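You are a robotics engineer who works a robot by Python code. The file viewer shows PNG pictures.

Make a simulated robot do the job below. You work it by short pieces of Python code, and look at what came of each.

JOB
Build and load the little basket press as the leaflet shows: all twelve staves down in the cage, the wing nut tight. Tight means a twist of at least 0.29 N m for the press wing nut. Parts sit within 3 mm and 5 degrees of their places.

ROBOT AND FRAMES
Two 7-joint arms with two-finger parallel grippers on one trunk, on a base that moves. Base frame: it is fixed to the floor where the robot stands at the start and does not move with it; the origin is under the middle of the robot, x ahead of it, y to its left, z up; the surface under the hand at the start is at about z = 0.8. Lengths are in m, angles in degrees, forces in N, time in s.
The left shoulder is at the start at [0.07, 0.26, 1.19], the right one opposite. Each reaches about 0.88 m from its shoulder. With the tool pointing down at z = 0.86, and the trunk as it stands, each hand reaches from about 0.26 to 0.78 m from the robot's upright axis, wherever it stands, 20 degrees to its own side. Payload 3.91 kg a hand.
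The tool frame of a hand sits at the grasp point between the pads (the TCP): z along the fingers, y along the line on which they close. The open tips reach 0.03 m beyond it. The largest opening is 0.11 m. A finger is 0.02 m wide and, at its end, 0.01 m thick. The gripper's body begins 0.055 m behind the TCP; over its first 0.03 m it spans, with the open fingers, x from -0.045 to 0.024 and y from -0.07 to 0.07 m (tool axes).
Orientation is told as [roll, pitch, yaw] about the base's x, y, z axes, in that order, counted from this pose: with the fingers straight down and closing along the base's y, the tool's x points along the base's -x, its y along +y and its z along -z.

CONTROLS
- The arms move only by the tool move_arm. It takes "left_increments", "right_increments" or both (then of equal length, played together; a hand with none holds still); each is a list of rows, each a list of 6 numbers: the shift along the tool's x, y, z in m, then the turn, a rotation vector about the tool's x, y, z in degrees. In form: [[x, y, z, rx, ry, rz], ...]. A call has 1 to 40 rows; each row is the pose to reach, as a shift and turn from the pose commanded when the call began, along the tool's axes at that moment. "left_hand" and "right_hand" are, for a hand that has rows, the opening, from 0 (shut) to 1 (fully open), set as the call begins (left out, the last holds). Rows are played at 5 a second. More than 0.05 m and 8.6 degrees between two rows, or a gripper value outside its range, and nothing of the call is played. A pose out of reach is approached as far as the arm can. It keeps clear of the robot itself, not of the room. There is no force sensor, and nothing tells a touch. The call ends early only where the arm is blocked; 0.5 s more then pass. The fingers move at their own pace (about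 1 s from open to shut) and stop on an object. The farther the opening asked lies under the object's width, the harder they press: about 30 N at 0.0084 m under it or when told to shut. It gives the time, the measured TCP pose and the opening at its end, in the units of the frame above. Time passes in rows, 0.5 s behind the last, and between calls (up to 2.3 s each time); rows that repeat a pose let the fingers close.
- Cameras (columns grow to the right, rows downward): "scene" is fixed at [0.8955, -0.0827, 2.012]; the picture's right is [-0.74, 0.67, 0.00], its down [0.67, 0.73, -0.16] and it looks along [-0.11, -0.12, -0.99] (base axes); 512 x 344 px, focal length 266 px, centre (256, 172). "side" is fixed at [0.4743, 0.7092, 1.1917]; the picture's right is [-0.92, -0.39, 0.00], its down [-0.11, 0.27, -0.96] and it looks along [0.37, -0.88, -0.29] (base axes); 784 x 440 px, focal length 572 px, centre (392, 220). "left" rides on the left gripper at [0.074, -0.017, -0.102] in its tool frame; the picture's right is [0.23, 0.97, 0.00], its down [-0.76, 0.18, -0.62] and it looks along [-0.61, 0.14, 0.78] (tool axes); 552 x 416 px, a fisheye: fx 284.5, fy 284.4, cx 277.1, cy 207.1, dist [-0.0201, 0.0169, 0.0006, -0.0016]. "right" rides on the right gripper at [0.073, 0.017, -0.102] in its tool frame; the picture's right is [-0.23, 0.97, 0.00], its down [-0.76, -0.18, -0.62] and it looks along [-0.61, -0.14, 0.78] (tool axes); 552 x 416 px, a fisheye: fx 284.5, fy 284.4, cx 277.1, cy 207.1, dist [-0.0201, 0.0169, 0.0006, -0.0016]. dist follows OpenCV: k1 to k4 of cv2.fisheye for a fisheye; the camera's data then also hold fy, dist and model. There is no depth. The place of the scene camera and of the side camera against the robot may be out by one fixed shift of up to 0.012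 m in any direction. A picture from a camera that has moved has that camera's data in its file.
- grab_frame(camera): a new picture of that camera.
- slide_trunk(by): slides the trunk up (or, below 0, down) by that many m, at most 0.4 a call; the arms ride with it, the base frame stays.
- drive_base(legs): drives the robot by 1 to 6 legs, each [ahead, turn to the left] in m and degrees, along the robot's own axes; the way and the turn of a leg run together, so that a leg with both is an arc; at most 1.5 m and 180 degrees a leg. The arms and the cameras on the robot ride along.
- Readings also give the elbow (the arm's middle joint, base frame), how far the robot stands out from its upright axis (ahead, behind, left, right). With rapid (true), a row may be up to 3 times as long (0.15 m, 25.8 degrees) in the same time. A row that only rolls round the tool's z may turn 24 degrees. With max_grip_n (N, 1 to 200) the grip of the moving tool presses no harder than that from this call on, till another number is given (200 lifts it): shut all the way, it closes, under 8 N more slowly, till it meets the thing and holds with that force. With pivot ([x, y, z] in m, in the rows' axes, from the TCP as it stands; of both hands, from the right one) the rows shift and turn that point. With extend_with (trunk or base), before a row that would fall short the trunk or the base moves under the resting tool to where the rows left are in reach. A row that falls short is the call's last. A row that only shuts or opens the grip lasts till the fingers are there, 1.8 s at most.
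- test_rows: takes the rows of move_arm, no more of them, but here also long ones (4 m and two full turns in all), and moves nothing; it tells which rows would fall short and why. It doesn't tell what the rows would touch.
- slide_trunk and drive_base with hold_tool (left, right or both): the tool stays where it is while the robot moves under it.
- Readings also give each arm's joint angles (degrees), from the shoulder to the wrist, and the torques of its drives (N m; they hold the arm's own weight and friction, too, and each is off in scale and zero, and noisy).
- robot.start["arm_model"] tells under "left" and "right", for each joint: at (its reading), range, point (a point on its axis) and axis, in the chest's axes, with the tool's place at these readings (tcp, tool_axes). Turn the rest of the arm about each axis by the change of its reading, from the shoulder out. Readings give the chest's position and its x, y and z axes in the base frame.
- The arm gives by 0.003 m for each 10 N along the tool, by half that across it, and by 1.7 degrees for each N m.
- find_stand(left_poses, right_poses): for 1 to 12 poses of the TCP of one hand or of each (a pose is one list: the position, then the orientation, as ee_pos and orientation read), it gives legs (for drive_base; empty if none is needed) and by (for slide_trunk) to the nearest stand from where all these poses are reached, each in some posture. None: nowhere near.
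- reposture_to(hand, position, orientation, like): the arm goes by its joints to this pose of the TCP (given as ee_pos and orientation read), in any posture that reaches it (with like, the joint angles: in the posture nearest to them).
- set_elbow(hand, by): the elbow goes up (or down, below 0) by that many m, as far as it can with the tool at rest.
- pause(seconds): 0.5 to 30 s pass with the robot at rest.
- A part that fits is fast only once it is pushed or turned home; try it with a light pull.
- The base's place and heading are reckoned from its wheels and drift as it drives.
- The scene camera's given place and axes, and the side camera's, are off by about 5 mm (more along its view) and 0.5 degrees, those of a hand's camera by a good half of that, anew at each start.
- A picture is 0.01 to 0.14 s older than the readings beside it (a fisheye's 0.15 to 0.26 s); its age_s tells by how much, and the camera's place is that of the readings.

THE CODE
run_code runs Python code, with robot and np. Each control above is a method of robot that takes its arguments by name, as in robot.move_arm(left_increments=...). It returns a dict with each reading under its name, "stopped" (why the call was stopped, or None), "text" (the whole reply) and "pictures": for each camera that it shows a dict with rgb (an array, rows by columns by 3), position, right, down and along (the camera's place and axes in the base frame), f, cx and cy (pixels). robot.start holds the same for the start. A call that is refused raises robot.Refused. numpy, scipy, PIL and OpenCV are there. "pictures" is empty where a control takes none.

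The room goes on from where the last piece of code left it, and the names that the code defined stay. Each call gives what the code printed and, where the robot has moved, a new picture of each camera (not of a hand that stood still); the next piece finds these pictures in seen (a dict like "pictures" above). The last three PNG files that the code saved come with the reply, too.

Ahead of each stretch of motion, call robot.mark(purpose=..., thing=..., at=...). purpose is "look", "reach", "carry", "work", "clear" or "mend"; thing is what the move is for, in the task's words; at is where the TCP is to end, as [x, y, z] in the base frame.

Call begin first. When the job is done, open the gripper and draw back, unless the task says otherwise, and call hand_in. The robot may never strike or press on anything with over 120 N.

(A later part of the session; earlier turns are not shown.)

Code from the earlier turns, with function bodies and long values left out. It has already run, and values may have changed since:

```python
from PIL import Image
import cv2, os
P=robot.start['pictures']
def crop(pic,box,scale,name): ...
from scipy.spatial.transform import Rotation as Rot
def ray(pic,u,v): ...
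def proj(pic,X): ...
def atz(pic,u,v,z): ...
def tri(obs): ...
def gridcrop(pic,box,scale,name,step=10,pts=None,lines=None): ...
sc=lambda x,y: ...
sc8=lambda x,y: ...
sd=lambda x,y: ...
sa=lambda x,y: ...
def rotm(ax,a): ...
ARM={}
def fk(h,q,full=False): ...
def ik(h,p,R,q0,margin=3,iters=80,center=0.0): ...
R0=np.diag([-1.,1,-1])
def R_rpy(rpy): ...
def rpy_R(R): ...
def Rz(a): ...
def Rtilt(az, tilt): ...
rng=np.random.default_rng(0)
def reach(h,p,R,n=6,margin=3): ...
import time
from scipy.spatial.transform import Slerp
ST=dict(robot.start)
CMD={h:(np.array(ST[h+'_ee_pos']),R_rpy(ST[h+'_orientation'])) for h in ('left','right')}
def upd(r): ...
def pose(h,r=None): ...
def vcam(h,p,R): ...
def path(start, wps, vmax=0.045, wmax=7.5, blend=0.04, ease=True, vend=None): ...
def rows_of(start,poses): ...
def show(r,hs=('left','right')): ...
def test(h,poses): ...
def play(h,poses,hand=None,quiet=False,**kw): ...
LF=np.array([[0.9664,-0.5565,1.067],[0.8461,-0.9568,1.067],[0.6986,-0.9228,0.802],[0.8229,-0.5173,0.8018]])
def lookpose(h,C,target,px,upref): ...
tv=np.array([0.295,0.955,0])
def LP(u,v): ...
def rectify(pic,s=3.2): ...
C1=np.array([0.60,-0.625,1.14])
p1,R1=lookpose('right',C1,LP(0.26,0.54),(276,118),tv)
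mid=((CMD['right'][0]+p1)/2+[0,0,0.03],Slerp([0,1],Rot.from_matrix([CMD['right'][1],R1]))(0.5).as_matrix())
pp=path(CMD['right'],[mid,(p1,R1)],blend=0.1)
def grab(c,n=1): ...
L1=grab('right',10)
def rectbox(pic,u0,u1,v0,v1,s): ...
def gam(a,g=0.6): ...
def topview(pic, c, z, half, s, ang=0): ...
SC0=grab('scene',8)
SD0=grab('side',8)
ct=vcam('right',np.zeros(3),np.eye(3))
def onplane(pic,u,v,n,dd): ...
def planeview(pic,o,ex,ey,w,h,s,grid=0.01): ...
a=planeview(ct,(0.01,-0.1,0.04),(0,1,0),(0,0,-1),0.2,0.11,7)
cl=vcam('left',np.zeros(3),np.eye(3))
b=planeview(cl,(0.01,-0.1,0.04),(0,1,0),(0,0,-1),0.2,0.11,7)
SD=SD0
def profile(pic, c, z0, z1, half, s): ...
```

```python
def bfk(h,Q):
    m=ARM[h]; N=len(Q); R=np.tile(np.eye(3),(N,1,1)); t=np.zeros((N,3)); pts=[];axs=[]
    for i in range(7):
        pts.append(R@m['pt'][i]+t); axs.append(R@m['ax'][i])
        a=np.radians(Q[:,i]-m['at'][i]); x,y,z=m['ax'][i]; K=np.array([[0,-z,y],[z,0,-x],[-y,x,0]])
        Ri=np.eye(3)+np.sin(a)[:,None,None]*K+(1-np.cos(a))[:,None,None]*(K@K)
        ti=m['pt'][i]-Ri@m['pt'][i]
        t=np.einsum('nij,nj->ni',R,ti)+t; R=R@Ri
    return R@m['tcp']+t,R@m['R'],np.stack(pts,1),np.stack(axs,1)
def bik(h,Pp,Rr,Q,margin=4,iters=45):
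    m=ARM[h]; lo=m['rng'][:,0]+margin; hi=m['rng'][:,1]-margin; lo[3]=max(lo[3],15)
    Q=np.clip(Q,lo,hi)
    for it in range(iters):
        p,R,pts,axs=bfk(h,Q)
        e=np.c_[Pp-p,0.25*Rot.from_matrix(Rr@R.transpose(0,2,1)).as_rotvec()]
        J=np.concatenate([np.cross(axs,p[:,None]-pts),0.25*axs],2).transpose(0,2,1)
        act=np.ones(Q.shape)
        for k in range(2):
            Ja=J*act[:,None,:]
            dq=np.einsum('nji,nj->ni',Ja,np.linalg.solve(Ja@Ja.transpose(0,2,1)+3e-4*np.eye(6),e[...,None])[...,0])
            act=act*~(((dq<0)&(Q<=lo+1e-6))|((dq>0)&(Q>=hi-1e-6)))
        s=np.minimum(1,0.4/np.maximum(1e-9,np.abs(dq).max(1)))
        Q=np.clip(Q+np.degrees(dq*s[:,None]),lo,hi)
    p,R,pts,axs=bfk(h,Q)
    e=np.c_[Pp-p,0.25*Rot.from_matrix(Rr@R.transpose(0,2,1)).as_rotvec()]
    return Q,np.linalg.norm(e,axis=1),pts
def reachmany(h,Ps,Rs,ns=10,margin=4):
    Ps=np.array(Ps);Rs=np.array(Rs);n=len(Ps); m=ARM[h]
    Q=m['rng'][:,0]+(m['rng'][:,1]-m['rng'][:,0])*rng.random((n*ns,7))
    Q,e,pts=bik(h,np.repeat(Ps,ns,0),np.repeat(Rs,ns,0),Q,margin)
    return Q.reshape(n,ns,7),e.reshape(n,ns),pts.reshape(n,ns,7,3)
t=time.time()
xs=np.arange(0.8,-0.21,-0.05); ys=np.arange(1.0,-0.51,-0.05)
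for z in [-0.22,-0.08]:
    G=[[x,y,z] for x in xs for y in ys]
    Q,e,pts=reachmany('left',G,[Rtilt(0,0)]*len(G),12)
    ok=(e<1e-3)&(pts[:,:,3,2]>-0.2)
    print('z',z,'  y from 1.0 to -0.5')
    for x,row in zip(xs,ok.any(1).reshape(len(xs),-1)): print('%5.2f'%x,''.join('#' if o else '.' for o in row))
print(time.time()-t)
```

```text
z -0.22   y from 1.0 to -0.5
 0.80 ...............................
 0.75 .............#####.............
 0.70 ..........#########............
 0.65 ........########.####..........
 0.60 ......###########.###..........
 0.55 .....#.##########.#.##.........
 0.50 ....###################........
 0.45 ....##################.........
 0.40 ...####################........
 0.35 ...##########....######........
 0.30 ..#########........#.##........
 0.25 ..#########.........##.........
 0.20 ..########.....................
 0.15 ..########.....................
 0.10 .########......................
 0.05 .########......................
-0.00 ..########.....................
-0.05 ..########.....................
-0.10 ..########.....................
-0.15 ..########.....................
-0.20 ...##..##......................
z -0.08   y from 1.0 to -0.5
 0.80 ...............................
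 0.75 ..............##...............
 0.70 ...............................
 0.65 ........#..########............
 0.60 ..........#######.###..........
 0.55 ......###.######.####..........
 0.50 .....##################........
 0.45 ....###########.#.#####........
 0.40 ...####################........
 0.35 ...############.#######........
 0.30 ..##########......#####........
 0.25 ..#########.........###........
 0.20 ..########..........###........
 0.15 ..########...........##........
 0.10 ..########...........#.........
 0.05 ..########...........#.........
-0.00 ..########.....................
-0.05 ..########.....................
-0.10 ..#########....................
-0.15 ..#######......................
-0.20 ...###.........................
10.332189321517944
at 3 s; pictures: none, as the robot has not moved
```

```python
TA=-17.2
def T2B(a,b,z=0): return Rz(TA)@np.array([a,b,z])
def B2T(p): return Rz(-TA)@np.array(p)
stand=(T2B(0.275,0.015),TA-53)
def tochest(p,R,stand,zc): return Rz(-stand[1])@(np.array(p)-stand[0])-[0,0,zc],Rz(-stand[1])@R
def boxd(X):
    d1=np.linalg.norm(np.maximum(np.abs(X-[0,0,-0.02])-[0.14,0.19,0.19],0),axis=-1)
    d2=np.linalg.norm(np.maximum(np.abs(X[...,:2]-[-0.02,0])-[0.08,0.09],0),axis=-1)
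    return np.minimum(d1,d2)
def quality(h,Q,pts,zc):
    m=ARM[h]; mg=np.minimum(Q-m['rng'][:,0],m['rng'][:,1]-Q)[...,:6].min(-1)
    S=np.stack([pts[...,3,:],(pts[...,3,:]+pts[...,4,:])/2,pts[...,4,:],pts[...,5,:],pts[...,6,:],0.6*pts[...,3,:]+0.4*pts[...,1,:]],-2)
    return mg,boxd(S).min(-1),pts[...,3,2]+zc
post=np.array([0.6544,-0.572,0])
def tcp_for(c,R,ct): return np.array(c)-R@np.array(ct)
keys=[]
for az in (-120,-90,-60,-30,0,30,60):
    R=Rtilt(TA+az,50); keys.append(('discA az%d'%az,tcp_for([0.6923,-0.083,0.815],R,[-.01,0,.03]),R))
for az in (-60,-30,0,30):
    R=Rtilt(TA+az,50); keys.append(('discB az%d'%az,tcp_for([0.7437,0.082,0.815],R,[-.01,0,.03]),R))
for az in (-90,-60,-30):
  for z in (0.857,1.07):
    R=Rtilt(TA+az,50); keys.append(('post az%d z%.2f'%(az,z),tcp_for([post[0],post[1],z],R,[-.01,0,.03]),R))
Rd=Rtilt(-70,0)
keys+= [('spacer',np.array([0.6288,-0.1711,0.845]),Rd),('washer',np.array([0.7008,-0.1926,0.845]),Rd),('nut',np.array([0.805,-0.093,0.845]),Rd),('cage',np.array([0.9826,0.141,0.93]),Rd),
 ('st1',np.array([1.0057,-0.2863,0.96]),Rd),('st12',np.array([1.1406,0.1514,0.96]),Rd),('farslot hi',post+T2B(0.04,-0.067,1.12),Rd),('farslot lo',post+T2B(0.04,-0.067,1.0),Rd),('post nut',post+[0,0,1.06],Rd)]
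res={}
for zc in (1.19,1.30,1.41):
    pr=[tochest(p,R,stand,zc) for n,p,R in keys]
    Q,e,pts=reachmany('left',[a for a,b in pr],[b for a,b in pr],60)
    mg,cl,ez=quality('left',Q,pts,zc)
    for i,k in enumerate(keys):
        ok=(e[i]<1e-3)&(cl[i]>0.07)&(ez[i]>1.0)
        if ok.any():
            j=np.argmax(np.where(ok,mg[i],-1)); res.setdefault(k[0],[]).append('%3d %-36s ez%.2f'%(mg[i,j],np.round(Q[i,j,:6]).astype(int),ez[i,j]))
        else: res.setdefault(k[0],[]).append(' '*46+'-')
for k,v in res.items(): print('%-17s'%k,' | '.join(v))
```

```text
discA az-120       16 [-45 108 -61 128  39  23]            ez1.25 |  32 [ -5  88 -84 112  19  23]            ez1.26 |  46 [   7   72 -100   90   24   27]      ez1.26
discA az-90         8 [  20   99 -129  135   49    9]      ez1.22 |  26 [-34  81 -71 117  47   8]            ez1.22 |  39 [-26  66 -70  95  39  13]            ez1.24
discA az-60                                                     - |  18 [136 113 116 124  66  -8]            ez1.17 |  24 [-31  56 -70 100  60  -6]            ez1.20
discA az-30                                                     - |   9 [129 137 133 130  74 -21]            ez1.10 |  18 [-41  38 -48 105  65 -18]            ez1.16
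discA az0                                                       - |                                               - |  19 [-43   9 -22 107  64 -23]            ez1.12
discA az30                                                      - |                                               - |                                               -
discA az60                                                      - |                                               - |                                               -
discB az-60         4 [-62   1  85 117 -80  19]            ez1.01 |  10 [107 117 137 100  69  16]            ez1.22 |  16 [-49  53 -59  75  67  16]            ez1.24
discB az-30                                                     - |   8 [108 127 139 111  75  -3]            ez1.20 |  13 [-53  45 -52  86  71  -4]            ez1.22
discB az0                                                       - |                                               - |  10 [-55  31 -34  97  70 -20]            ez1.20
discB az30                                                      - |   4 [-58   8  -8 130  80 -37]            ez1.07 |  11 [  17   51 -130  108   16 -103]      ez1.16
post az-90 z0.86   34 [ 60  50 -75 109 -34 -28]            ez1.07 |  48 [ 29  37 -42  96 -36 -29]            ez1.04 |  60 [ 38  37 -76  78  -8 -13]            ez1.16
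post az-90 z1.07   27 [ 97  51 -81 117 -57 -14]            ez1.23 |  28 [ 68  50 -63 115 -55 -26]            ez1.21 |  36 [ 43  44 -48 108 -47 -31]            ez1.22
post az-60 z0.86   29 [ 63  40 -77 114 -53 -62]            ez1.05 |  40 [ 53  39 -90 103  -6 -58]            ez1.11 |  54 [ 35  31 -79  84  12 -45]            ez1.13
post az-60 z1.07   18 [ 130   28 -128  124  -51  -29]      ez1.40 |  22 [ 102   34 -110  122  -62  -47]      ez1.36 |  30 [ 53  39 -64 114 -53 -64]            ez1.23
post az-30 z0.86    9 [ 102    1 -138  106  -74  -40]      ez1.25 |  27 [ 45  26 -87  96  35 -87]            ez1.05 |  43 [ 39  20 -88  77  26 -72]            ez1.13
post az-30 z1.07   10 [ 135    2 -137  116  -64  -15]      ez1.44 |  11 [ 117    2 -135  114  -73  -29]      ez1.45 |  15 [  43   27  -64  110    2 -100]      ez1.16
spacer                                                          - |   4 [  77   41 -142  139  -48  -49]      ez1.21 |  25 [  42   51 -107  118  -47  -49]      ez1.21
washer                                                          - |  12 [ 49  65 -90 131 -71 -37]            ez1.18 |  32 [ 35  59 -90 111 -49 -40]            ez1.23
nut                 6 [-37 125 -37 137 -10 -20]            ez1.33 |  20 [-40  76   3 123 -62 -29]            ez1.21 |  38 [ -1  74 -55 105 -37 -29]            ez1.28
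cage               32 [137  57  85  98  51  18]            ez1.32 |  36 [ -6 111 -93  94   9  17]            ez1.40 |  51 [ -5  95 -91  81   6  14]            ez1.41
st1                27 [115  18 117  86  56  26]            ez1.32 |  25 [ 99  20 122  79  57  15]            ez1.34 |  23 [ 82  21 124  65  59   5]            ez1.34
st12               36 [  2 111 -80  54 -21  55]            ez1.29 |  46 [-11  99 -78  49  -2  50]            ez1.33 |  20 [  9  78 -97  22  -4  55]            ez1.30
farslot hi                                                      - |  10 [ 108    0 -133   42  -73   43]      ez1.39 |  17 [  97    2 -130   42  -67   33]      ez1.43
farslot lo         12 [ 108    1 -135   45  -69   43]      ez1.29 |  13 [  97    2 -133   43  -62   35]      ez1.32 |  22 [ 58  -1  -4  29 -51 -86]            ez1.24
post nut           16 [ 123   13 -130   80  -64   37]      ez1.37 |  17 [ 108   16 -122   79  -67   21]      ez1.40 |  22 [  96   15 -124   74  -60   14]      ez1.43
at 3 s; pictures: none, as the robot has not moved
```

```python
dirT=lambda a: T2B(np.cos(np.radians(a)),np.sin(np.radians(a)))
Cobs=post+0.36*dirT(200)+[0,0,1.10]
pobs,Robs=lookpose('right',Cobs,post+[0,0,0.97],(276,110),dirT(110))
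print(pobs,rpy_R(Robs))
pr,Rr=tochest(pobs,Robs,stand,1.40); print(pr,rpy_R(Rr))
Q,e,pts=reachmany('right',[pr],[Rr],100); mg,cl,ez=quality('right',Q,pts,1.4)
for j in np.argsort(-np.where(e[0]<1e-3,mg[0],-1))[:30:3]: print(Q[0,j].round(),mg[0,j].round(),cl[0,j].round(2),ez[0,j].round(2))
pret=np.array([0.44,-0.27,1.10]); Rret=Rz(-35)@Rr
mid=(np.array([0.58,-0.50,1.14]),Slerp([0,1],Rot.from_matrix([CMD['right'][1],Rret]))(0.4).as_matrix())
pp=path(CMD['right'],[mid,(pret,Rret)],blend=0.1)
print(len(pp),test('right',pp))
for p,R in pp: 
    c=vcam('right',p,R)['position']; print(p,c,np.linalg.norm(c-post-[0,0,1.05]).round(3),min(np.linalg.norm(p+R@[0,s*0.06,0.03]-post-[0,0,1.05]) for s in(-1,1)).round(3))
```

```text
[ 0.4218 -0.5845  1.0936] [-15.7306 -49.3815  23.4347]
[ 0.5393 -0.0298 -0.3064] [-15.7306 -49.3815  93.6347]
[ 62.  32. -75. 102. -43. -10.  56.] 41.0 0.21 1.25
[ 76.  33. -98. 104. -26.  -7.  63.] 40.0 0.22 1.31
[ 77.  33. -99. 104. -25.  -7.  63.] 40.0 0.22 1.32
[ 59.  31. -70. 102. -46. -11.  54.] 38.0 0.2 1.24
[ 57.  31. -67. 102. -49. -12.  53.] 35.0 0.2 1.23
[  87.   30. -116.  104.  -12.   -5.   69.] 31.0 0.22 1.37
[ 51.  28. -54. 101. -58. -15.  49.] 26.0 0.19 1.19
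[  92.   27. -126.  104.   -4.   -5.   73.] 21.0 0.21 1.39
[ 46.  24. -44. 100. -66. -19.  46.] 18.0 0.17 1.17
[ 43.  21. -38.  99. -71. -21.  44.] 13.0 0.17 1.15
13 right hand would fall short: row 13 (row 13: joint 4 at its end (1 is at the shoulder); short by 0.01 m and 1.0 degrees; the last pose is in reach with the trunk moved by -0.05 m; with extend_with the robot looks for a place from which the rows are in reach)
[ 0.7031 -0.6259  1.0912] [ 0.5873 -0.6162  1.143 ] 0.123 0.062
[ 0.6777 -0.6     1.1013] [ 0.56   -0.5971  1.1494] 0.139 0.053
[ 0.6493 -0.5709  1.1125] [ 0.53   -0.5758  1.1565] 0.164 0.07
[ 0.6212 -0.5409  1.1223] [ 0.501  -0.5538  1.162 ] 0.191 0.054
[ 0.5942 -0.509   1.1283] [ 0.4738 -0.5303  1.1637] 0.217 0.062
[ 0.5685 -0.4755  1.1305] [ 0.4488 -0.5054  1.1613] 0.243 0.089
[ 0.5446 -0.4408  1.1288] [ 0.4262 -0.4793  1.1551] 0.268 0.123
[ 0.5224 -0.4053  1.1235] [ 0.4062 -0.4524  1.1454] 0.292 0.16
[ 0.5006 -0.3696  1.1173] [ 0.3875 -0.425   1.1349] 0.316 0.2
[ 0.4789 -0.3339  1.1111] [ 0.3695 -0.3975  1.1245] 0.342 0.241
[ 0.459  -0.3012  1.1054] [ 0.3537 -0.372   1.1152] 0.367 0.28
[ 0.446  -0.2798  1.1017] [ 0.3437 -0.3551  1.1091] 0.384 0.306
[ 0.44 -0.27  1.1 ] [ 0.3392 -0.3473  1.1064] 0.391 0.318
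at 3 s; pictures: scene, side
```

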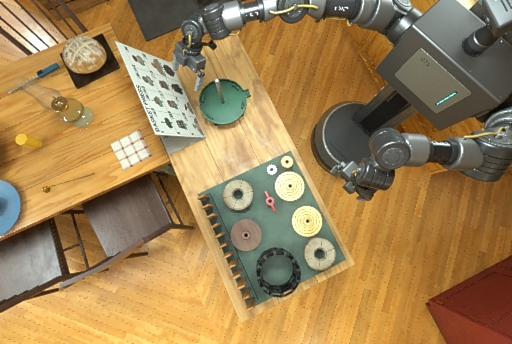

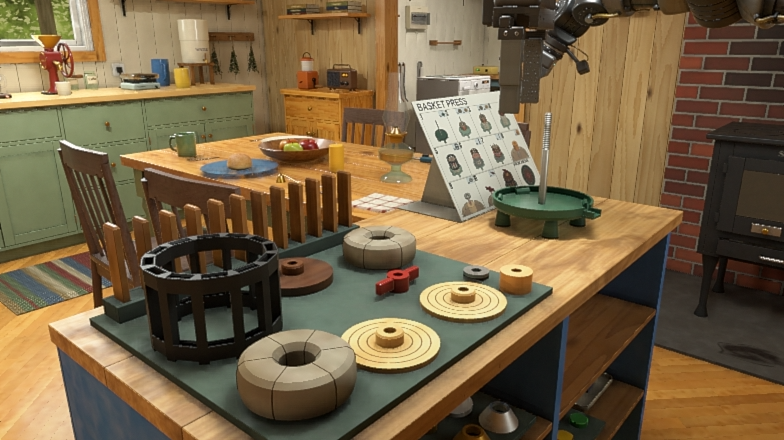

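```python
robot.mark(purpose='clear',thing='leaflet',at=[0.48,-0.20,1.13])
z0=ST['chest position'][2]
r=upd(robot.slide_trunk(by=0.21)); print(r['text'])
dz=r['chest position'][2]-z0
for h in CMD: CMD[h]=(CMD[h][0]+[0,0,dz],CMD[h][1])
show(r)
pret=np.array([0.48,-0.20,1.13]); Rret=Rz(-30)@Rr
mid=(np.array([0.58,-0.45,1.24]),Slerp([0,1],Rot.from_matrix([CMD['right'][1],Rret]))(0.45).as_matrix())
pp=path(CMD['right'],[mid,(pret,Rret)],blend=0.1)
tx=test('right',pp); print(tx)
if 'every row' in tx:
    r=play('right',pp); print(r['text'])
```

```text
time_s: 6.0
left_ee_pos: [0.5909, 0.0528, 1.3642]
left_orientation: [0.0, 0.1, 0.0]
left_width: 0.1099
left_joint angles: [125.5, -6.2, -119.4, 57.3, -84.0, 47.0, 146.5]
left_joint torques: [21.94, 3.54, 2.22, -3.89, -0.18, -0.12, -0.19]
left_elbow: [0.3855, 0.1913, 1.604]
right_ee_pos: [0.7141, -0.6375, 1.2943]
right_orientation: [0.9, -29.9, 2.1]
right_width: 0.1098
right_joint angles: [-66.5, 141.7, 22.0, 31.1, -27.3, 51.7, 116.4]
right_joint torques: [24.96, 6.1, 2.06, -5.11, 0.88, -0.08, 0.07]
right_elbow: [0.361, -0.4836, 1.4953]
trunk travel left (down, up): [-0.91, 0.03]
robot x, y, heading: [-0.0009, 0.0024, -0.1]
stands out: [0.741, 0.284, 0.323, 0.71]
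chest position: [0.0015, -0.0003, 1.3976]
chest axes: [[1.0, 0.0, -0.0007], [0.0, 1.0, 0.0004], [0.0007, -0.0004, 1.0]]
t=6.0 stopped=None
 left p=[0.5909 0.0528 1.3642] rpy=[0.0, 0.1, 0.0] w=0.1099 err mm=[-0.6  0.3  1.9] deg=[0.  0.1 0. ]
   q=[125.5, -6.2, -119.4, 57.3, -84.0, 47.0, 146.5] tq=[21.94, 3.54, 2.22, -3.89, -0.18, -0.12, -0.19]
 right p=[ 0.7141 -0.6375  1.2943] rpy=[0.9, -29.9, 2.1] w=0.1098 err mm=[-0.6  0.4 -0.2] deg=[ 0.2  0.  -0.1]
   q=[-66.5, 141.7, 22.0, 31.1, -27.3, 51.7, 116.4] tq=[24.96, 6.1, 2.06, -5.11, 0.88, -0.08, 0.07]
every row is in reach
t=9.9 stopped=None
 right p=[ 0.4796 -0.1987  1.1309] rpy=[-15.5, -49.1, 63.2] w=0.1098 err mm=[-0.4  1.3  0.9] deg=[-0.2  0.3 -0.3]
   q=[-66.4, 143.7, 12.9, 132.6, 27.9, -33.1, 78.1] tq=[18.48, 2.9, 4.06, 1.59, 1.64, 0.04, 0.04]
time_s: 9.9
left_ee_pos: [0.5905, 0.0515, 1.3644]
left_orientation: [0.0, 0.0, 0.0]
left_width: 0.1099
left_joint angles: [125.1, -6.0, -119.0, 57.8, -83.8, 46.3, 147.0]
left_joint torques: [21.73, 4.44, 3.13, -3.67, 0.0, -0.19, -0.2]
left_elbow: [0.3855, 0.1901, 1.603]
right_ee_pos: [0.4796, -0.1987, 1.1309]
right_orientation: [-15.5, -49.1, 63.2]
right_width: 0.1098
right_joint angles: [-66.4, 143.7, 12.9, 132.6, 27.9, -33.1, 78.1]
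right_joint torques: [18.48, 2.9, 4.06, 1.59, 1.64, 0.04, 0.04]
right_elbow: [0.3677, -0.4779, 1.4941]
right joints allow a turn about the tool's z of: [90.0, -250.0]
trunk travel left (down, up): [-0.91, 0.03]
robot x, y, heading: [-0.0009, 0.0024, -0.1]
stands out: [0.644, 0.284, 0.323, 0.557]
chest position: [-0.0004, -0.0005, 1.4001]
chest axes: [[1.0, 0.0001, -0.0001], [-0.0001, 1.0, 0.0003], [0.0001, -0.0003, 1.0]]
at 10 s; pictures: scene, right, left, side
```

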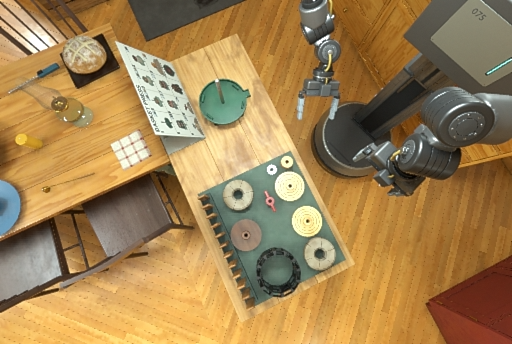

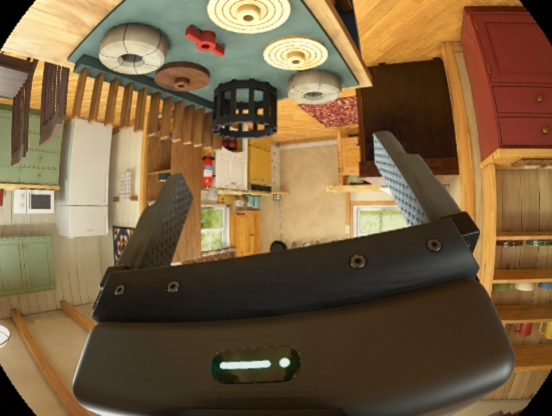

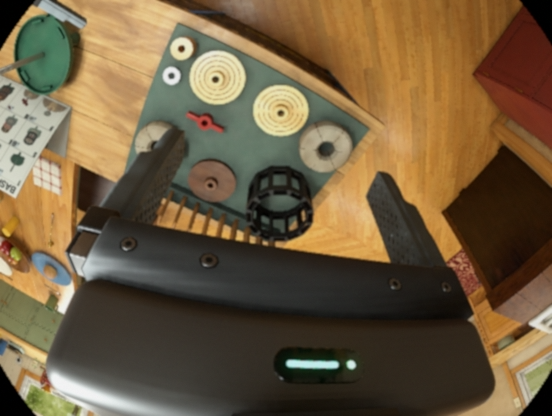

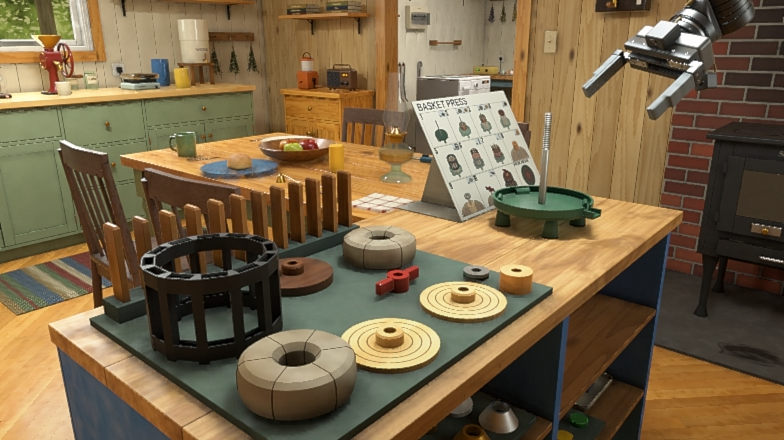

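```python
PRE=dict(left=grab('left',4),right=grab('right',4),scene=grab('scene',8),side=grab('side',8))
print(tri([(P['left'],90+196/4-.5,20+40/4-.5),(P['right'],350+268/6-.5,90+108/6-.5)]))
print(tri([(P['left'],90+208/4-.5,20+188/4-.5),(P['right'],350+407/6-.5,90+314/6-.5)]))
print(tri([(P['left'],90+404/4-.5,20+356/4-.5),(P['right'],350+614/6-.5,90+441/6-.5)]))
for uv in [(55,87),(150,73),(300,73)]:
    print(B2T(atz(P['right'],*uv,0.8)))
print(B2T(atz(P['left'],415,166,0.8)))
for h in ('left','right'):
    p,R=pose(h); pc=PRE[h]; print(R.T@(pc['position']-p),R.T@np.array([pc['right'],pc['down'],pc['along']]).T)
print(stand)
```

```text
(array([ 0.5665, -0.1867,  0.796 ]), [array([-0.5,  0.9]), array([ 0.1, -0.9])])
(array([ 0.622 , -0.1576,  0.8351]), [array([-0.5,  1. ]), array([ 0.1, -1. ])])
(array([ 0.6862, -0.0706,  0.8264]), [array([-0.6,  1.1]), array([ 0.2, -1. ])])
[ 0.5641 -0.6638  0.8   ]
[ 0.561  -0.4398  0.8   ]
[ 0.5589 -0.1863  0.8   ]
[0.567 0.554 0.8  ]
[ 0.0754 -0.0175 -0.1028] [[ 0.2281 -0.7605 -0.6081]
 [ 0.9737  0.1787  0.1419]
 [ 0.0007 -0.6243  0.7811]]
[ 0.0723  0.0169 -0.1007] [[-0.2272 -0.761  -0.6077]
 [ 0.9738 -0.1782 -0.1409]
 [-0.001  -0.6239  0.7815]]
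(array([ 0.2671, -0.067 ,  0.    ]), -70.2)
at 10 s; pictures: none, as the robot has not moved
```

```python
robot.mark(purpose='reach',thing='press parts',at=[0.507,-0.592,1.364])
b0=np.array(ST['robot x, y, heading'])
r=upd(robot.drive_base(legs=[[0.179,0],[0.104,-70]])); print(r['text'])
b1=np.array(r['robot x, y, heading'])
for h in CMD:
    D=Rz(b1[2]-b0[2]); CMD[h]=(D@(CMD[h][0]-[b0[0],b0[1],0])+[b1[0],b1[1],0],D@CMD[h][1])
show(r)
```

```text
time_s: 14.6
left_ee_pos: [0.5024, -0.5932, 1.3651]
left_orientation: [-0.1, 0.0, -70.6]
left_width: 0.1099
left_joint angles: [125.1, -5.8, -118.9, 57.9, -83.9, 46.2, 147.0]
left_joint torques: [21.09, 4.31, 3.13, -3.78, -0.05, -0.24, -0.12]
left_elbow: [0.5655, -0.3523, 1.6054]
right_ee_pos: [0.2293, -0.5729, 1.1295]
right_orientation: [-15.7, -49.4, -7.1]
right_width: 0.1098
right_joint angles: [-66.6, 143.9, 12.5, 132.6, 28.8, -33.3, 77.6]
right_joint torques: [18.34, 2.88, 3.95, 1.46, 1.63, -0.05, 0.08]
right_elbow: [-0.068, -0.5585, 1.4933]
trunk travel left (down, up): [-0.911, 0.029]
robot x, y, heading: [0.2586, -0.0511, -70.2]
stands out: [0.644, 0.284, 0.323, 0.555]
chest position: [0.2567, -0.0556, 1.4002]
chest axes: [[0.3321, -0.9432, -0.0002], [0.9432, 0.3321, -0.0007], [0.0008, 0.0, 1.0]]
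t=14.6 stopped=None
 left p=[ 0.5024 -0.5932  1.3651] rpy=[-0.1, 0.0, -70.6] w=0.1099 err mm=[-4.9 -2.1  2.8] deg=[-0.   0.1 -0.5]
   q=[125.1, -5.8, -118.9, 57.9, -83.9, 46.2, 147.0] tq=[21.09, 4.31, 3.13, -3.78, -0.05, -0.24, -0.12]
 right p=[ 0.2293 -0.5729  1.1295] rpy=[-15.7, -49.4, -7.1] w=0.1098 err mm=[-2.7 -0.7 -0.5] deg=[ 0.  -0.  -0.6]
   q=[-66.6, 143.9, 12.5, 132.6, 28.8, -33.3, 77.6] tq=[18.34, 2.88, 3.95, 1.46, 1.63, -0.05, 0.08]
at 15 s; pictures: scene, right, left, side
```

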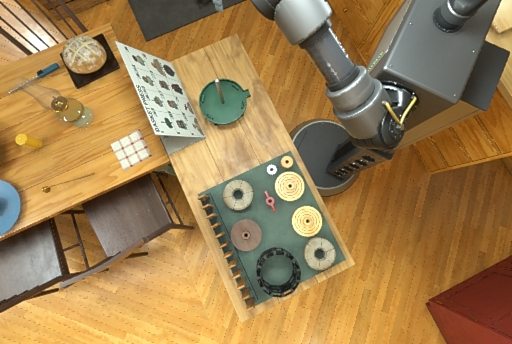

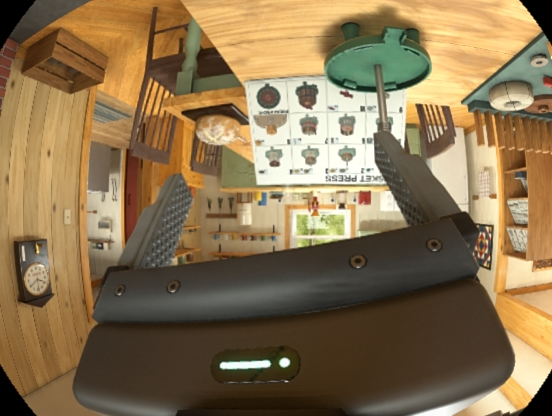

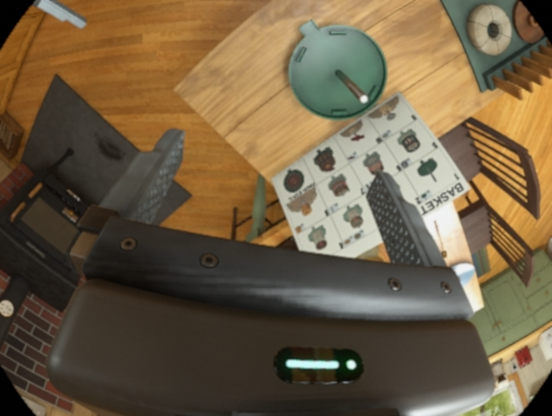

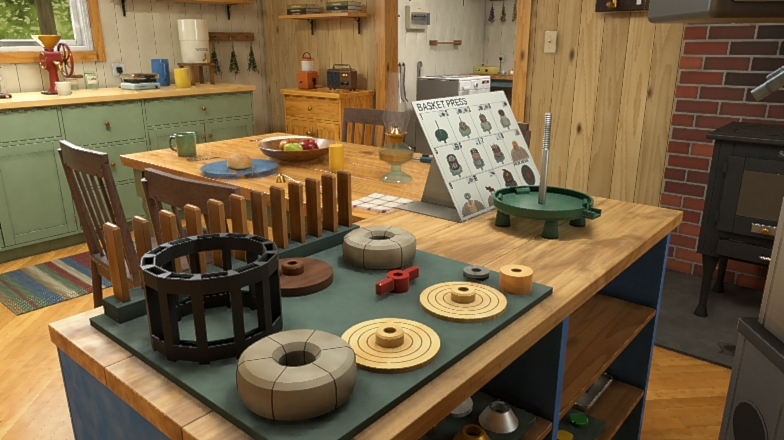

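```python
stand=(np.array([0.2567,-0.0556,0]),-70.6)
CMD['left']=(stand[0]+Rz(-70.6)@np.array([0.5908,0.0523,1.3645]),Rz(-70.6)@R0)
CMD['right']=(stand[0]+Rz(-70.6)@pret,Rz(-70.6)@Rret)
show(r)
CAMT={'left':(np.array([0.0744,-0.0172,-0.1022]),Rot.from_matrix(np.array([[0.2273,-0.7615,-0.6071],[0.9738,0.1783,0.1411],[0.0007,-0.6232,0.782]])).as_matrix()),
      'right':(np.array([0.0726,0.0174,-0.1019]),Rot.from_matrix(np.array([[-0.2277,-0.7612,-0.6072],[0.9737,-0.1783,-0.1416],[-0.0004,-0.6235,0.7818]])).as_matrix())}
CAM0={h:(CAMT[h][0].copy(),CAMT[h][1].copy()) for h in CAMT}
V={}
def mkview(h,pic,ee,cmd=None,w=None):
    t,A=CAM0[h]; Rc=Rot.from_matrix(np.array([pic['right'],pic['down'],pic['along']]).T).as_matrix()@A.T
    Rm=Rot.from_matrix([Rc,ee[1]]).mean().as_matrix()
    pm=0.4*(pic['position']-Rm@t)+0.6*ee[0]
    return dict(h=h,rgb=pic['rgb'],p=pm,R=Rm,ee=ee,raw={k:v for k,v in pic.items() if k!='rgb'},cmd=cmd,w=w)
def snap(h,name,n=4):
    pic=grab(h,n); V[name]=mkview(h,pic,pose(h),CMD[h],ST[h+'_width']); return cam(name)
def cam(name):
    v=V[name]; c=vcam(v['h'],v['p'],v['R']); c['rgb']=v['rgb']; return c
cL=snap('left','L0'); cR=snap('right','R0')
gridcrop(cL,(270,0,552,130),5,'a.png',20); gridcrop(cR,(310,0,552,150),6,'b.png',20)
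print(tri([(cL,338,72),(cR,378,67)]))
```

```text
t=14.6 stopped=None
 left p=[ 0.5024 -0.5932  1.3651] rpy=[-0.1, 0.0, -70.6] w=0.1099 err mm=[0.1 2.3 0.6] deg=[-0.   0.1  0. ]
   q=[125.1, -5.8, -118.9, 57.9, -83.9, 46.2, 147.0] tq=[21.09, 4.31, 3.13, -3.78, -0.05, -0.24, -0.12]
 right p=[ 0.2293 -0.5729  1.1295] rpy=[-15.7, -49.4, -7.1] w=0.1098 err mm=[ 1.8  1.9 -0.5] deg=[ 0.  -0.  -0.1]
   q=[-66.6, 143.9, 12.5, 132.6, 28.8, -33.3, 77.6] tq=[18.34, 2.88, 3.95, 1.46, 1.63, -0.05, 0.08]
(array([ 0.6321, -0.5591,  0.8614]), [array([-0.6,  0.6]), array([ 0.9, -0.1])])
at 15 s; pictures: a.png, b.png
```

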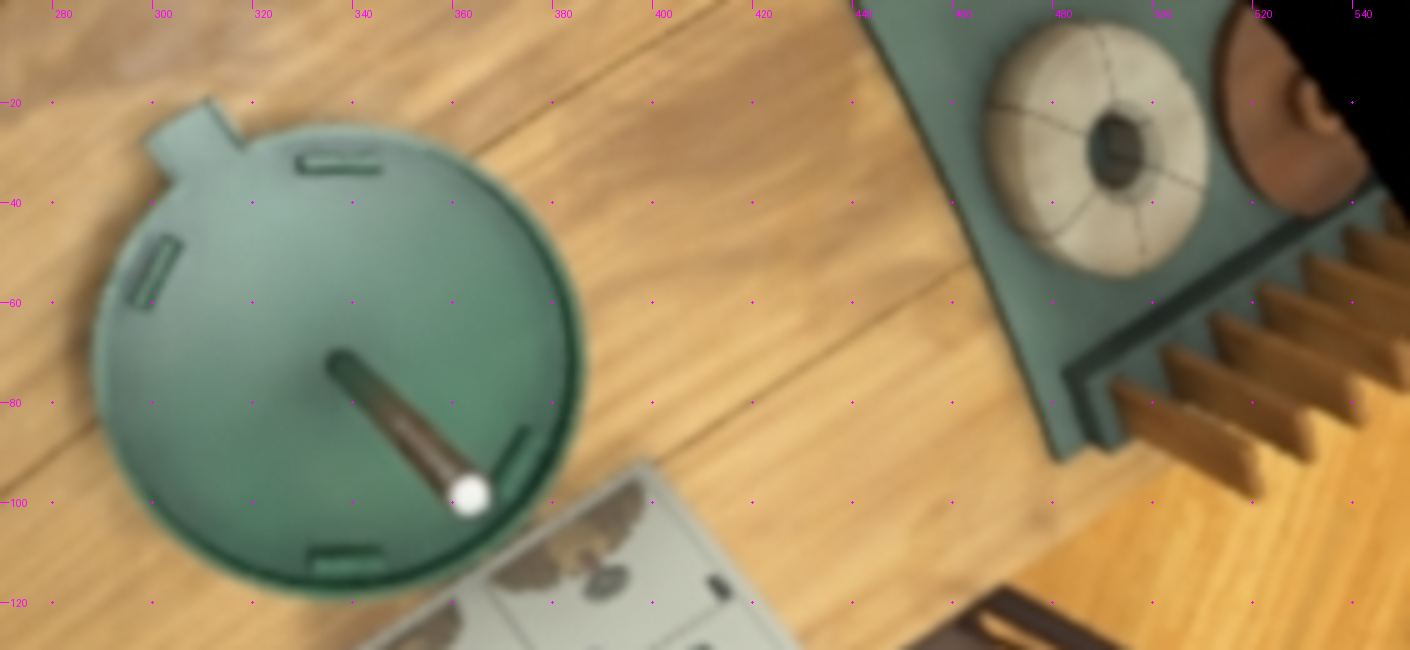

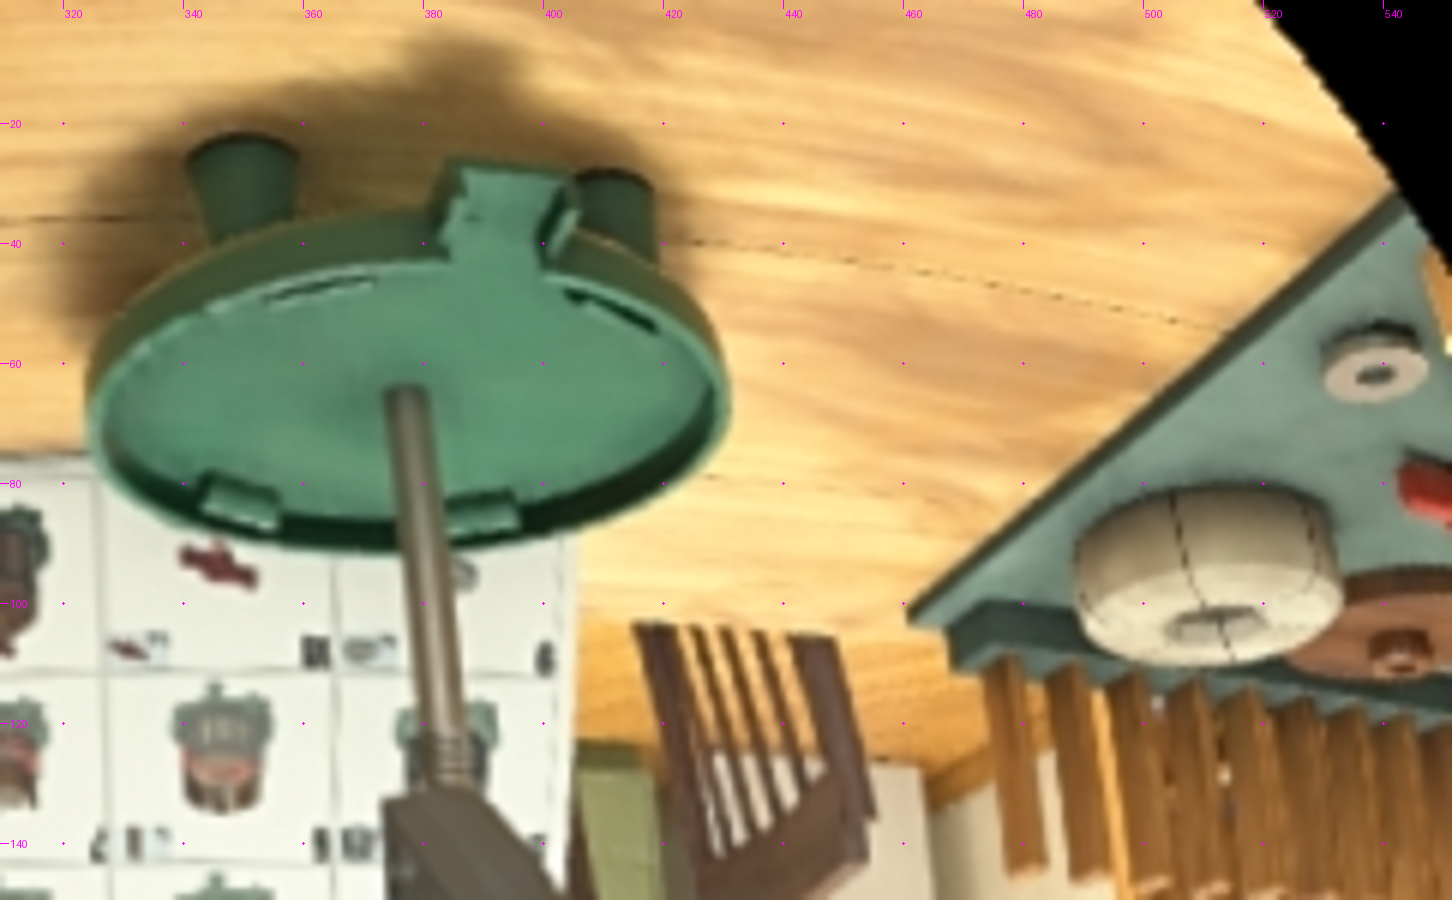

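```python
post=np.array([0.635,-0.560,0])
OFF=np.array([-0.015,0.012,0])
discA=np.array([0.6923,-0.083,0])+OFF
def AZ(p,az,tilt): return (np.array(p,float),Rtilt(az,tilt))
az0=109.4
azA=TA-78
RA=Rtilt(azA,50); gA=tcp_for([discA[0],discA[1],0.815],RA,[-.01,0,.03])
seg1=path(CMD['left'],[AZ((0.62,-0.52,1.30),60,0),AZ((0.72,-0.42,1.22),10,0)],blend=0.1,wmax=8.2)
seg2=path(seg1[-1],[AZ((0.76,-0.27,1.10),-40,12),AZ(gA+[0.0,0.0,0.10],azA,50)],blend=0.1,wmax=8.2)
seg3=path(seg2[-1],[(gA,RA)])
print(len(seg1),len(seg2),len(seg3),gA)
print(test('left',seg1+seg2+seg3[-1:]))
Cobs=post+0.36*dirT(200)+[0,0,1.10]
pobs,Robs=lookpose('right',Cobs,post+[0,0,0.97],(276,110),dirT(110))
pr_=path(CMD['right'],[(pobs,Robs)]); print(len(pr_),test('right',pr_))
def simik(h,poses,q0=None,zc=None):
    q=np.array(q0 if q0 is not None else ST[h+'_joint angles'],float); zc=zc or ST['chest position'][2]; out=[]
    for p,R in poses:
        pc,Rc=tochest(p,R,stand,zc); q,e=ik(h,pc,Rc,q,margin=1,center=0.1); out.append(q)
        print(np.round(p,3),np.round(q),round(e,4),'elbow z %.2f'%(fk(h,q,True)[2][3,2]+zc))
    return q
q=simik('left',(seg1+seg2+seg3)[2::3])
```

```text
14 17 5 [ 0.6788 -0.0545  0.8419]
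left hand would fall short: row 23, 24, 25, 26, 27, 28, 29, 30, 31, 32 (row 23: joint 3, 4 at its end (1 is at the shoulder); short by 0.026 m and 6.0 degrees; another posture of the arm reaches the last pose; with extend_with the robot looks for a place from which the rows are in reach)
6 right hand would fall short: row 1, 2, 3, 4, 5, 6 (row 1: joint 1, 2 at its end (1 is at the shoulder); short by 0.009 m and 2.0 degrees; another posture of the arm reaches the last pose; with extend_with the robot looks for a place from which the rows are in reach)
[ 0.548 -0.566  1.34 ] [ 125.    5. -116.   74.  -79.   39.  136.] 0.0 elbow z 1.61
[ 0.605 -0.528  1.307] [ 124.   17. -117.   88.  -75.   33.  115.] 0.0 elbow z 1.60
[ 0.657 -0.483  1.27 ] [ 122.   28. -117.  100.  -75.   26.   91.] 0.0 elbow z 1.57
[ 0.705 -0.435  1.232] [ 119.   39. -117.  108.  -76.   19.   65.] 0.0 elbow z 1.54
[ 0.722 -0.411  1.213] [ 117.   43. -116.  112.  -77.   15.   54.] 0.0 elbow z 1.52
[ 0.74  -0.345  1.16 ] [ 111.   53. -115.  127.  -79.   -0.   38.] 0.0 elbow z 1.48
[ 0.751 -0.276  1.105] [ 100.   64. -113.  140.  -80.  -20.   19.] 0.0 elbow z 1.42
[ 0.734 -0.2    1.049] [ 103.   83. -146.  143.  -36.  -49.  -42.] 0.0176 elbow z 1.39
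[ 0.705 -0.125  0.994] [   6.   84. -105.  140.   56.  -30. -135.] 0.0 elbow z 1.33
[ 0.681 -0.061  0.947] [ -21.   77.  -90.  122.   62.   -2. -146.] 0.0 elbow z 1.29
[ 0.679 -0.055  0.899] [ -25.   71.  -82.  111.   58.    1. -143.] 0.0 elbow z 1.26
[ 0.679 -0.055  0.842] [ -24.   64.  -79.   99.   54.    3. -139.] 0.0 elbow z 1.22
at 15 s; pictures: scene, side
```

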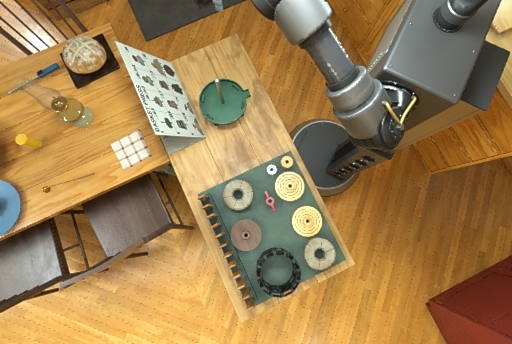

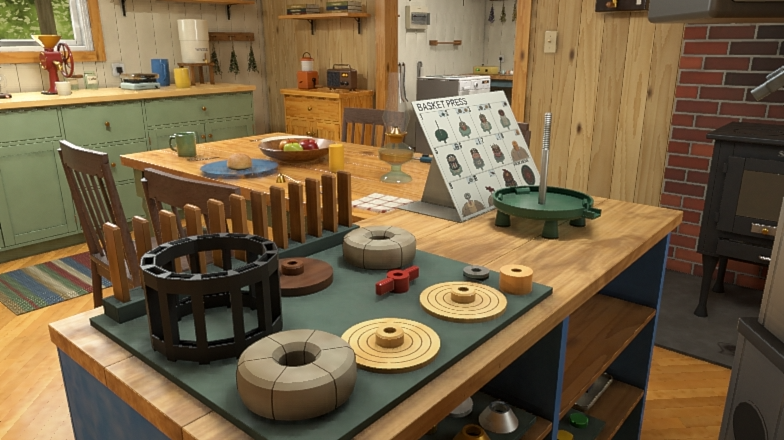

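```python
seg1=path(CMD['left'],[AZ((0.66,-0.53,1.28),60,0),AZ((0.78,-0.41,1.16),5,0)],blend=0.1,wmax=8.2)
seg2=path(seg1[-1],[AZ((0.84,-0.24,1.06),-35,10),AZ((0.78,-0.10,0.98),-70,32),AZ(gA+[0.0,0.015,0.075],azA,50)],blend=0.1,wmax=8.2)
seg3=path(seg2[-1],[(gA,RA)])
print(len(seg1),len(seg2),len(seg3),gA)
print(test('left',seg1+seg2+seg3[-1:]))
q=simik('left',(seg1+seg2+seg3)[2::3])
for ang,dist,z in [(200,0.36,1.10),(215,0.36,1.10),(230,0.36,1.10),(245,0.36,1.10),(215,0.40,1.12),(230,0.36,1.15)]:
    Cobs=post+dist*dirT(ang)+[0,0,z]
    pobs,Robs=lookpose('right',Cobs,post+[0,0,0.97],(276,110),dirT(ang-90))
    pr_=path(CMD['right'],[(pobs,Robs)]); print(ang,dist,z,pobs,len(pr_),test('right',pr_)[:150])
```

```text
15 16 4 [ 0.6788 -0.0545  0.8419]
left hand would fall short: row 27, 28, 29, 30, 31, 32 (row 27: joint 2, 5, 7 at its end (1 is at the shoulder); short by 0.006 m and 76.0 degrees; another posture of the arm reaches the last pose; with extend_with the robot looks for a place from which the rows are in reach)
[ 0.561 -0.571  1.333] [ 124.    6. -117.   73.  -79.   39.  134.] 0.0 elbow z 1.60
[ 0.635 -0.538  1.291] [ 121.   18. -118.   84.  -76.   31.  110.] 0.0 elbow z 1.58
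[ 0.696 -0.494  1.244] [ 118.   30. -118.   94.  -75.   23.   85.] 0.0 elbow z 1.55
[ 0.748 -0.442  1.192] [ 113.   42. -117.  101.  -76.   14.   58.] 0.0 elbow z 1.50
[ 0.78 -0.41  1.16] [ 108.   49. -115.  103.  -77.    9.   39.] 0.0 elbow z 1.47
[ 0.807 -0.334  1.115] [ 101.   61. -110.  116.  -79.   -4.   21.] 0.0 elbow z 1.43
[ 0.827 -0.238  1.059] [ 79.  79. -97. 128. -74. -24.  -8.] 0.0 elbow z 1.38
[ 0.803 -0.154  1.011] [ 39.  96. -93. 135. -18. -42. -66.] 0.0 elbow z 1.40
[ 0.75  -0.086  0.963] [  -3.   87.  -99.  129.   54.  -23. -127.] 0.0 elbow z 1.35
[ 0.686 -0.044  0.921] [ -24.   74.  -88.  115.   62.   -0. -143.] 0.0 elbow z 1.28
[ 0.679 -0.048  0.873] [ -25.   68.  -81.  105.   57.    3. -141.] 0.0 elbow z 1.24
200 0.36 1.1 [ 0.4015 -0.5714  1.0943] 6 right hand would fall short: row 1, 2, 3, 4, 5, 6 (row 1: joint 1, 2 at its end (1 is at the shoulder); short by 0.009 m and 2.0 degrees; another post
215 0.36 1.1 [ 0.4124 -0.6315  1.0943] 8 right hand would fall short: row 2, 3, 4, 5, 6, 7, 8 (row 2: joint 1, 2 at its end (1 is at the shoulder); short by 0.021 m and 4.0 degrees; another p
230 0.36 1.1 [ 0.4385 -0.6867  1.0943] 10 right hand would fall short: row 2, 3, 4, 5, 6, 7, 8, 9, 10 (row 2: joint 1, 2 at its end (1 is at the shoulder); short by 0.01 m and 2.0 degrees; ano
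245 0.36 1.1 [ 0.4779 -0.7332  1.0943] 12 right hand would fall short: row 2, 3, 4, 5, 6, 7, 8, 9, 10, 11, 12 (row 2: joint 1, 2 at its end (1 is at the shoulder); short by 0.007 m and 2.0 deg
215 0.4 1.12 [ 0.3742 -0.6437  1.1127] 8 right hand would fall short: row 3, 4, 5, 6, 7, 8 (row 3: joint 1, 2 at its end (1 is at the shoulder); short by 0.028 m and 7.0 degrees; another post
230 0.36 1.15 [ 0.4372 -0.6875  1.1296] 10 right hand would fall short: row 3, 4, 5, 6, 7, 8, 9, 10 (row 3: joint 1, 2 at its end (1 is at the shoulder); short by 0.02 m and 5.0 degrees; anothe
at 15 s; pictures: scene, side
```

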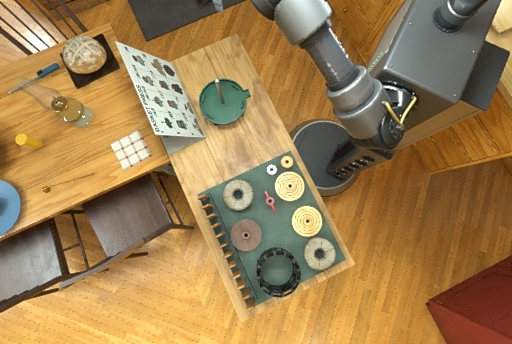

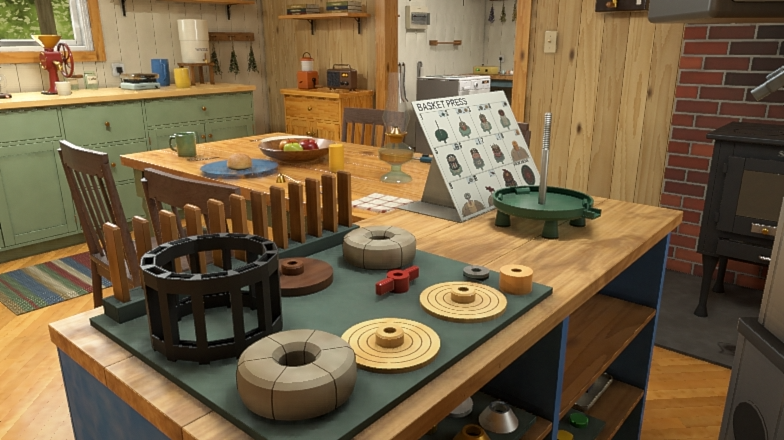

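```python
def tobase(p,R,zc=None):
    zc=zc or ST['chest position'][2]
    return stand[0]+Rz(stand[1])@p+[0,0,zc],Rz(stand[1])@R
def jpath(h,q0,q1,n=8):
    for s in np.linspace(0,1,n+1):
        q=np.array(q0)*(1-s)+np.array(q1)*s; p,R,pts,ax=fk(h,q,True); pb,Rb=tobase(p,R)
        print('%.2f'%s,pb.round(3),'z axis',Rb[:,2].round(2),'elbow',tobase(pts[3],R)[0].round(2),'wrist',tobase(pts[5],R)[0].round(2))
def ikb(h,p,R,q0,center=0.1):
    pc,Rc=tochest(p,R,stand,ST['chest position'][2]); return ik(h,pc,Rc,q0,margin=2,center=center)
preA=gA+[0,0.02,0.11]
qA,e=ikb('left',preA,RA,[-25,70,-82,110,58,1,-143]); print(qA,e)
jpath('left',[108,49,-115,103,-77,9,39],qA)
Cobs=post+0.37*dirT(205)+[0,0,1.10]
pobs,Robs=lookpose('right',Cobs,post+[0,0,0.97],(276,110),dirT(115))
qO,e=ikb('right',pobs,Robs,[62,32,-75,102,-43,-10,56]); print(qO,e)
jpath('right',ST['right_joint angles'],qO)
```

```text
[ -31.0209   77.1956  -84.0628  120.1228   63.8683    3.1571 -147.3176] 4.387673595226771e-07
0.00 [ 0.784 -0.407  1.156] z axis [ 0.    0.01 -1.  ] elbow [ 0.86 -0.19  1.47] wrist [ 0.78 -0.41  1.35]
0.12 [ 0.712 -0.392  1.052] z axis [-0.29 -0.03 -0.96] elbow [ 0.88 -0.18  1.39] wrist [ 0.77 -0.39  1.23]
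0.25 [ 0.645 -0.359  0.982] z axis [-0.53 -0.11 -0.84] elbow [ 0.88 -0.15  1.32] wrist [ 0.75 -0.34  1.14]
0.38 [ 0.596 -0.318  0.941] z axis [-0.67 -0.23 -0.7 ] elbow [ 0.88 -0.1   1.27] wrist [ 0.72 -0.27  1.07]
0.50 [ 0.571 -0.273  0.919] z axis [-0.7  -0.4  -0.59] elbow [ 0.87 -0.04  1.24] wrist [ 0.7  -0.2   1.03]
0.62 [ 0.572 -0.223  0.91 ] z axis [-0.63 -0.56 -0.53] elbow [0.86 0.02 1.23] wrist [ 0.69 -0.12  1.01]
0.75 [ 0.594 -0.166  0.911] z axis [-0.49 -0.69 -0.54] elbow [0.85 0.07 1.24] wrist [ 0.69 -0.03  1.01]
0.88 [ 0.632 -0.101  0.924] z axis [-0.29 -0.76 -0.58] elbow [0.85 0.11 1.27] wrist [0.69 0.04 1.03]
1.00 [ 0.679 -0.035  0.952] z axis [-0.07 -0.76 -0.64] elbow [0.85 0.14 1.3 ] wrist [0.69 0.11 1.07]
[ 63.1898  33.2645 -73.6073  97.1511 -45.2632  -0.867   49.3492] 3.6986491862819437e-08
0.00 [ 0.229 -0.574  1.13 ] z axis [ 0.69 -0.36 -0.63] elbow [-0.07 -0.56  1.5 ] wrist [ 0.1  -0.51  1.25]
0.12 [ 0.104 -0.659  1.165] z axis [ 0.53 -0.59 -0.62] elbow [-0.17 -0.5   1.53] wrist [ 0.   -0.55  1.28]
0.25 [-0.007 -0.69   1.176] z axis [ 0.38 -0.7  -0.6 ] elbow [-0.25 -0.43  1.52] wrist [-0.08 -0.56  1.29]
0.38 [-0.069 -0.688  1.146] z axis [ 0.33 -0.72 -0.61] elbow [-0.3  -0.38  1.46] wrist [-0.13 -0.55  1.26]
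0.50 [-0.059 -0.678  1.09 ] z axis [ 0.39 -0.67 -0.64] elbow [-0.31 -0.36  1.37] wrist [-0.13 -0.55  1.21]
0.62 [ 0.023 -0.672  1.043] z axis [ 0.55 -0.55 -0.63] elbow [-0.29 -0.38  1.29] wrist [-0.08 -0.57  1.16]
0.75 [ 0.15  -0.662  1.03 ] z axis [ 0.72 -0.36 -0.59] elbow [-0.23 -0.43  1.23] wrist [ 0.01 -0.59  1.14]
0.88 [ 0.285 -0.636  1.054] z axis [ 0.81 -0.12 -0.57] elbow [-0.14 -0.49  1.22] wrist [ 0.13 -0.61  1.16]
1.00 [ 0.393 -0.593  1.095] z axis [ 0.78  0.11 -0.62] elbow [-0.04 -0.55  1.26] wrist [ 0.25 -0.61  1.21]
at 15 s; pictures: none, as the robot has not moved
```

```python
gridcrop(np.hstack([P['scene']['rgb'][:200,300:],]),(0,0,212,200),5,'a.png',20)
gridcrop(PRE['scene'],(300,0,512,200),5,'b.png',20)
for uv in [(338,50),(360,80),(410,160),(500,145)]:
    print(uv,[atz(P['scene'],*uv,z).round(2) for z in (0,0.4,0.8)])
```

```text
(338, 50) [array([-0.52, -0.63,  0.  ]), array([-0.24, -0.52,  0.4 ]), array([ 0.04, -0.41,  0.8 ])]
(360, 80) [array([-0.46, -0.32,  0.  ]), array([-0.19, -0.27,  0.4 ]), array([ 0.08, -0.22,  0.8 ])]
(410, 160) [array([-0.27,  0.4 ,  0.  ]), array([-0.04,  0.31,  0.4 ]), array([0.19, 0.21, 0.8 ])]
(500, 145) [array([-0.88,  0.8 ,  0.  ]), array([-0.52,  0.62,  0.4 ]), array([-0.17,  0.45,  0.8 ])]
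at 15 s; pictures: a.png, b.png
```

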